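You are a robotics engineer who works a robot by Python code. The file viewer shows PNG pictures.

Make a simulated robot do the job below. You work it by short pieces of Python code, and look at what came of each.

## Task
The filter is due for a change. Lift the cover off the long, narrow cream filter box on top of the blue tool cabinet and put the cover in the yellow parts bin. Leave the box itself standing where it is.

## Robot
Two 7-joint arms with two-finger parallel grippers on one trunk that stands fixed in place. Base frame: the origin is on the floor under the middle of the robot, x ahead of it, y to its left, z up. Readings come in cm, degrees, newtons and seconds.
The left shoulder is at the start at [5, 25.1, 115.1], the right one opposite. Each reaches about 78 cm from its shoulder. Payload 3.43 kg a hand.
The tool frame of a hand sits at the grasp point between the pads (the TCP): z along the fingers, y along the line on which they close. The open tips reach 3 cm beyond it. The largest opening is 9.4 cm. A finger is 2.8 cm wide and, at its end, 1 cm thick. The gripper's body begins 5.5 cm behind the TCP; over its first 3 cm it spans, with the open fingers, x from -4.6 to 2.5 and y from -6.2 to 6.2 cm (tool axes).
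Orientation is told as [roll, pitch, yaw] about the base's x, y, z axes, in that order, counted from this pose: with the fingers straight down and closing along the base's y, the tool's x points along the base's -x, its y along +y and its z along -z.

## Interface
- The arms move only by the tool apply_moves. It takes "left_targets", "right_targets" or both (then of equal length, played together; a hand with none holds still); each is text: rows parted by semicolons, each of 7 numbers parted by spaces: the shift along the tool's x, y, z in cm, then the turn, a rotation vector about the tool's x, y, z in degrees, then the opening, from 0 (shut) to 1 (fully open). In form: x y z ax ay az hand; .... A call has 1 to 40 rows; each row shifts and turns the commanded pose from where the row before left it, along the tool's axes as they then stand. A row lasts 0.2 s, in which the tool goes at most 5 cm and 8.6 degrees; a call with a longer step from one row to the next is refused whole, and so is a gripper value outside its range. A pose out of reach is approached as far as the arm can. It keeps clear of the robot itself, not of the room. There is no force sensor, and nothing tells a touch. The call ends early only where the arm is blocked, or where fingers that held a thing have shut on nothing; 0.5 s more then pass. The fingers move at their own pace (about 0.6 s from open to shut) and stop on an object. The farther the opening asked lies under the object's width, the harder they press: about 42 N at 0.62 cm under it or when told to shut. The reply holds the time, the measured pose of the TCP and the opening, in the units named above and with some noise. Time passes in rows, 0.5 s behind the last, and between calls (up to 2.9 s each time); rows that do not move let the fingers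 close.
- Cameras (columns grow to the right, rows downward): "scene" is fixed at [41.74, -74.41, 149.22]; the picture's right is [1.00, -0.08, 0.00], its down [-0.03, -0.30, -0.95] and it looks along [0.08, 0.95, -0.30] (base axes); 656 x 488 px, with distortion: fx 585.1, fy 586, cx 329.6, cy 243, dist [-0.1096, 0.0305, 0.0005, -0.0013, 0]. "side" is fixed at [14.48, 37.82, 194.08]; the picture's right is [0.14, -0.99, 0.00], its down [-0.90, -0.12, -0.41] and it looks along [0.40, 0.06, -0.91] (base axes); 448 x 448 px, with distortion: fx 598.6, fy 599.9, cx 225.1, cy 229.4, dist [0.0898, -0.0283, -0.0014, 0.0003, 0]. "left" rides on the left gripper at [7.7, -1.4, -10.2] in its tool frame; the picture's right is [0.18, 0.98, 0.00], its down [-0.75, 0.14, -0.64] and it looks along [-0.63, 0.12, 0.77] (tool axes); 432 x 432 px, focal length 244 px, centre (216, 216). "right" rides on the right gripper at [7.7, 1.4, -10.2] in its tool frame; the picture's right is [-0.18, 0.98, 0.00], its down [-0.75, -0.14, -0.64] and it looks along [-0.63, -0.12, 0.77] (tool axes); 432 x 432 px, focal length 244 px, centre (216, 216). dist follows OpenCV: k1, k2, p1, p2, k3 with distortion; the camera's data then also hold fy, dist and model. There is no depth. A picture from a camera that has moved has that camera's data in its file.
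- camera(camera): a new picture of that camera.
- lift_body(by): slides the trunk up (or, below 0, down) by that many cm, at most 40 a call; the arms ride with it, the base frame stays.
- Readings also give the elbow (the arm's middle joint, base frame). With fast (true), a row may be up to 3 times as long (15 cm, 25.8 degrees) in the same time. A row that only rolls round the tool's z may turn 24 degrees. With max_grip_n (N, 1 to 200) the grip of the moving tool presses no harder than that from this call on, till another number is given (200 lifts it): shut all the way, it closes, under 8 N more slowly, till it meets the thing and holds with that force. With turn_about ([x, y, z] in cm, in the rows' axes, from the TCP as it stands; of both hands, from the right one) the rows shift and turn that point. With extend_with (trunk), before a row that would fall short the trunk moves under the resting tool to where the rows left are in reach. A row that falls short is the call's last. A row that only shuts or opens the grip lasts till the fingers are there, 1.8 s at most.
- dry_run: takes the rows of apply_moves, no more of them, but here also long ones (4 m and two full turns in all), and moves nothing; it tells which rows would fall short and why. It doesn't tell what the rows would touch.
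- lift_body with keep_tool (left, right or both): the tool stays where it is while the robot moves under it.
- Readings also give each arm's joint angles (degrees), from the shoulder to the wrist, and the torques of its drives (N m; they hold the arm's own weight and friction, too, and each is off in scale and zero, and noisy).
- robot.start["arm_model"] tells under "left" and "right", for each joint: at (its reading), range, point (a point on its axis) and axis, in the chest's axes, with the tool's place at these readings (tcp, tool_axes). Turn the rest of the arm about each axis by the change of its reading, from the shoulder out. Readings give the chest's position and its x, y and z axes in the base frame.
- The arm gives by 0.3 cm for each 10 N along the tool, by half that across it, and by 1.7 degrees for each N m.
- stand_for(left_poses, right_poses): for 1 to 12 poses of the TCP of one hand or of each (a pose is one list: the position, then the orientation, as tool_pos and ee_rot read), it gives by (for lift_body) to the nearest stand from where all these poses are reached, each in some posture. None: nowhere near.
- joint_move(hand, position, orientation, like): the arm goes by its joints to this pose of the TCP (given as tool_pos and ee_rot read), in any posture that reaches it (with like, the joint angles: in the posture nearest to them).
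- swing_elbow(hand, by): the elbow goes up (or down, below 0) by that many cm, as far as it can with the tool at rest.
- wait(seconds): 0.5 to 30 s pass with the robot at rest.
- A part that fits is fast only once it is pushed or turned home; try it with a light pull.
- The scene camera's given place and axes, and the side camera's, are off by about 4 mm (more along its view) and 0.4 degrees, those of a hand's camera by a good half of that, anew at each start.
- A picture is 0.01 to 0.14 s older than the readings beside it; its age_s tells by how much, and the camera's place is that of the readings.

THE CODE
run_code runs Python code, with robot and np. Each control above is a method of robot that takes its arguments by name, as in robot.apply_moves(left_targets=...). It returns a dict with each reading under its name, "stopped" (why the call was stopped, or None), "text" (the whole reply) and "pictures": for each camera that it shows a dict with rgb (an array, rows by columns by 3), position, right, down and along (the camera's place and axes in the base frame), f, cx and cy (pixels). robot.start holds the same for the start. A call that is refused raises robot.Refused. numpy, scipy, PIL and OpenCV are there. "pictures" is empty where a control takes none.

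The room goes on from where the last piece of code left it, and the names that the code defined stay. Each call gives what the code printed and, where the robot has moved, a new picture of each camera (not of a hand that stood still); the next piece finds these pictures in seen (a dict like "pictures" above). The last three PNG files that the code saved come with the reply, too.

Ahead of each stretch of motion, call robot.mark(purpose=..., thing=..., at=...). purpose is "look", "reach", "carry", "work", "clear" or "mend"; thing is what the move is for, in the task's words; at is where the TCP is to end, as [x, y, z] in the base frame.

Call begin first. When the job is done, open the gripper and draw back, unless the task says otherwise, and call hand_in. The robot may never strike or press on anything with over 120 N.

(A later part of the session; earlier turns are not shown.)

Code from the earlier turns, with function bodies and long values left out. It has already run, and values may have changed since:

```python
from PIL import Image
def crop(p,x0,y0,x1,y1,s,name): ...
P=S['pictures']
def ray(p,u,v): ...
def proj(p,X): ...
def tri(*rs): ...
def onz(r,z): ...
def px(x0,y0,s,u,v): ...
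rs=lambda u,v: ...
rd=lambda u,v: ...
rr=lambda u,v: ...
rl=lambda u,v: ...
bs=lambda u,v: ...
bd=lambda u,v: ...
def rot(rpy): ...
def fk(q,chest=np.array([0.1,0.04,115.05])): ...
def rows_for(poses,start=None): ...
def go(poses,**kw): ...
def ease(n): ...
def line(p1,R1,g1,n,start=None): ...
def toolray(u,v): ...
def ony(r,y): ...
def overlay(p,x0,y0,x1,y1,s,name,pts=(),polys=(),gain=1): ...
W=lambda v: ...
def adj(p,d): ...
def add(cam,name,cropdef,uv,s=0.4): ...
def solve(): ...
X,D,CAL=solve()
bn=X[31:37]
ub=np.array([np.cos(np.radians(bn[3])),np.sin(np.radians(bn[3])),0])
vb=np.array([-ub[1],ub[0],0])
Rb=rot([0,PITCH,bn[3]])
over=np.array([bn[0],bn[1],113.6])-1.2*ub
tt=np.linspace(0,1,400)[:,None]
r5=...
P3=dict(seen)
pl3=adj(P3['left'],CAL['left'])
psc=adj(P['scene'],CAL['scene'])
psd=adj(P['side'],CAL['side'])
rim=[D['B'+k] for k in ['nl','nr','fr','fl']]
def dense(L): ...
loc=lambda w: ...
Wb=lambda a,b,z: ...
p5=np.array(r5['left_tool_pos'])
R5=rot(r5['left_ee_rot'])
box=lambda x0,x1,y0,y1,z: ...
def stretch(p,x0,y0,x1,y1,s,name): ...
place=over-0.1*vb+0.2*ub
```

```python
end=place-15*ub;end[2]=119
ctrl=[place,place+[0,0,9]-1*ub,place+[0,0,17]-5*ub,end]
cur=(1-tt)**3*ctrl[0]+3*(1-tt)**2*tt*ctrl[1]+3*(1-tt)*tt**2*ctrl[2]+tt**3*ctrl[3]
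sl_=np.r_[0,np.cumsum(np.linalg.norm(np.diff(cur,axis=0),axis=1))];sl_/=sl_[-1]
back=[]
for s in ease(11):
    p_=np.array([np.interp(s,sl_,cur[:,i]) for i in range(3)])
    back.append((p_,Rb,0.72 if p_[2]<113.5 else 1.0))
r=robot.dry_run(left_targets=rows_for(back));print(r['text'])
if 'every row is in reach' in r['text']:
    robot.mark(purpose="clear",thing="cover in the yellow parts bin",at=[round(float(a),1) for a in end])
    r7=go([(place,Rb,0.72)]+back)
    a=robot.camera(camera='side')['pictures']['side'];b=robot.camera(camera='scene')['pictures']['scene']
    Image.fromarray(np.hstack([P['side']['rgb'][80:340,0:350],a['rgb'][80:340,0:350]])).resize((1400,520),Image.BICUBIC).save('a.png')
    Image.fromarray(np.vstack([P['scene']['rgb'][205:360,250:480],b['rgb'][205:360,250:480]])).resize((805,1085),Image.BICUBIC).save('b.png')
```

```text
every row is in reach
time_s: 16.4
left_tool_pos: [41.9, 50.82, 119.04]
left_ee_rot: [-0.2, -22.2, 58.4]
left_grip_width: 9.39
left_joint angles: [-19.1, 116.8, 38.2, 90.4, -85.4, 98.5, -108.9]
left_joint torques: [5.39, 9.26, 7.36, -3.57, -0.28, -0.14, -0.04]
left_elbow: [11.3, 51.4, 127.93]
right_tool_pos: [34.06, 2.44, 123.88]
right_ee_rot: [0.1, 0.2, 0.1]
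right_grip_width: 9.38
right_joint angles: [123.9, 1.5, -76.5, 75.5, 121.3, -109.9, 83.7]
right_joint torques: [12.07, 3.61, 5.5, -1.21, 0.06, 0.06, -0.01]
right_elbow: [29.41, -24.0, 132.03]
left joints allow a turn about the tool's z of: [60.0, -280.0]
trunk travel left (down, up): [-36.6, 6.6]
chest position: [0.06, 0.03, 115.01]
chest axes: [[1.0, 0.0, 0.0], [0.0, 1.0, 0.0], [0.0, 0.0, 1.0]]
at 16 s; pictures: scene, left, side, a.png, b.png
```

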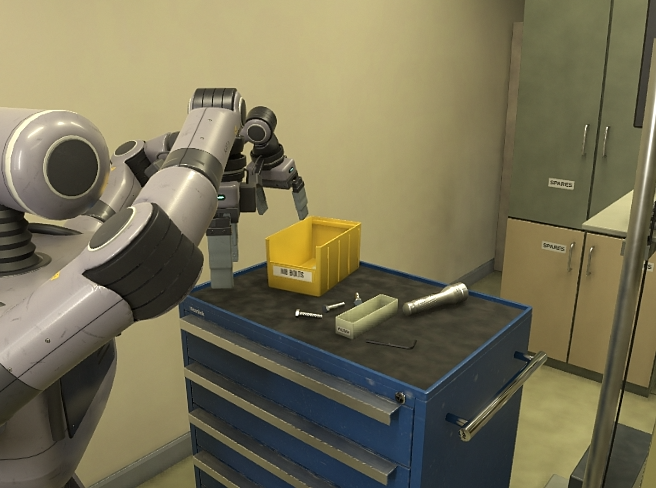

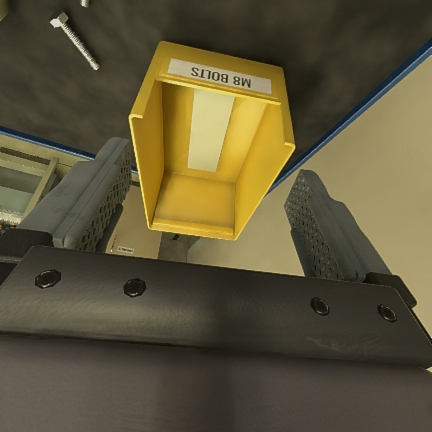

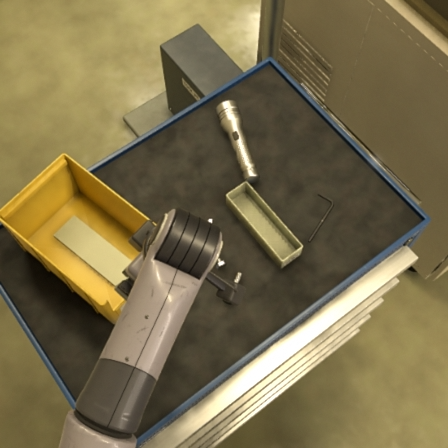

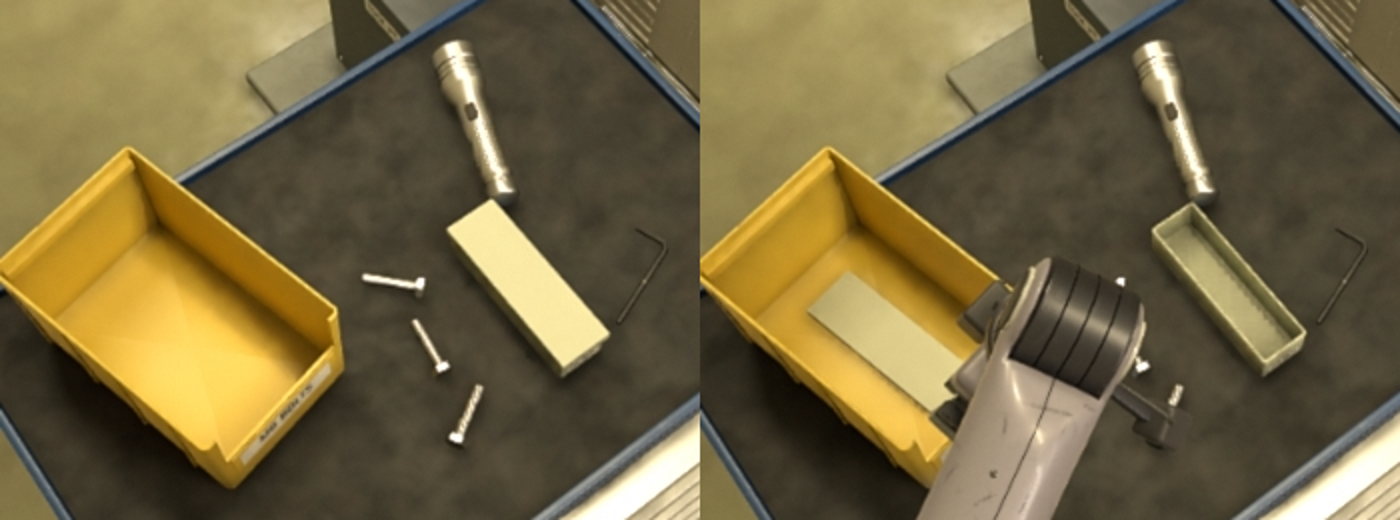

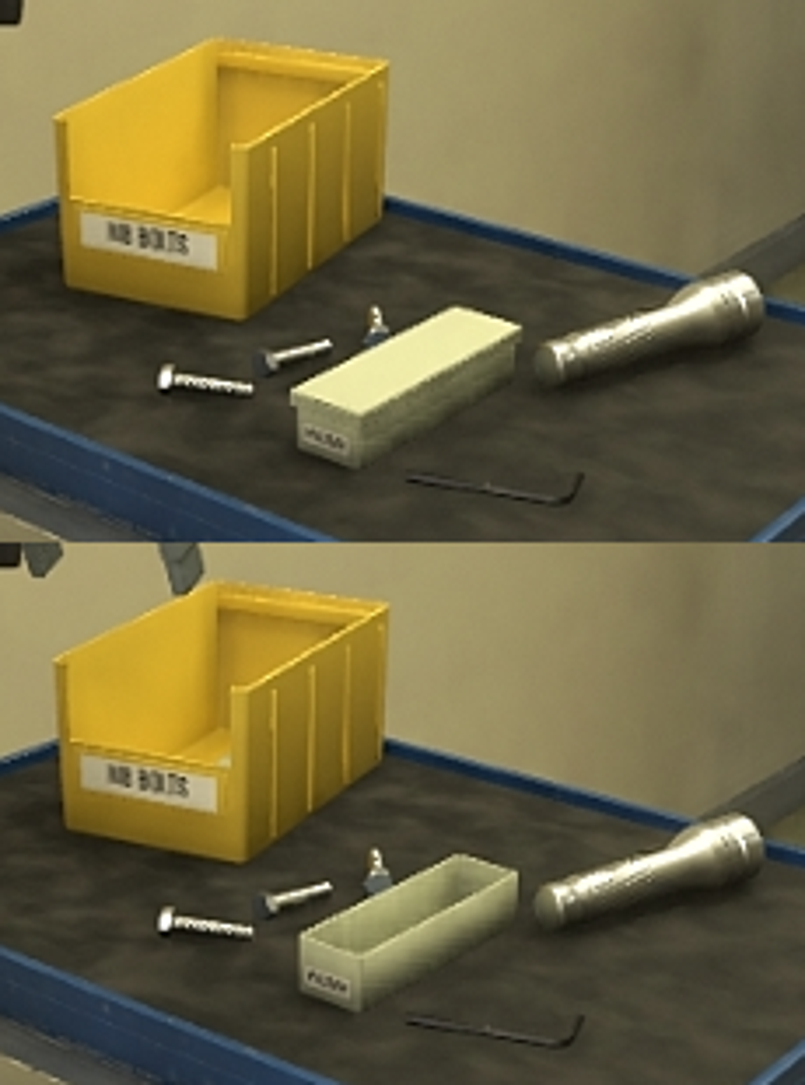

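Request:
hand_in()

```text
Handed in.
```

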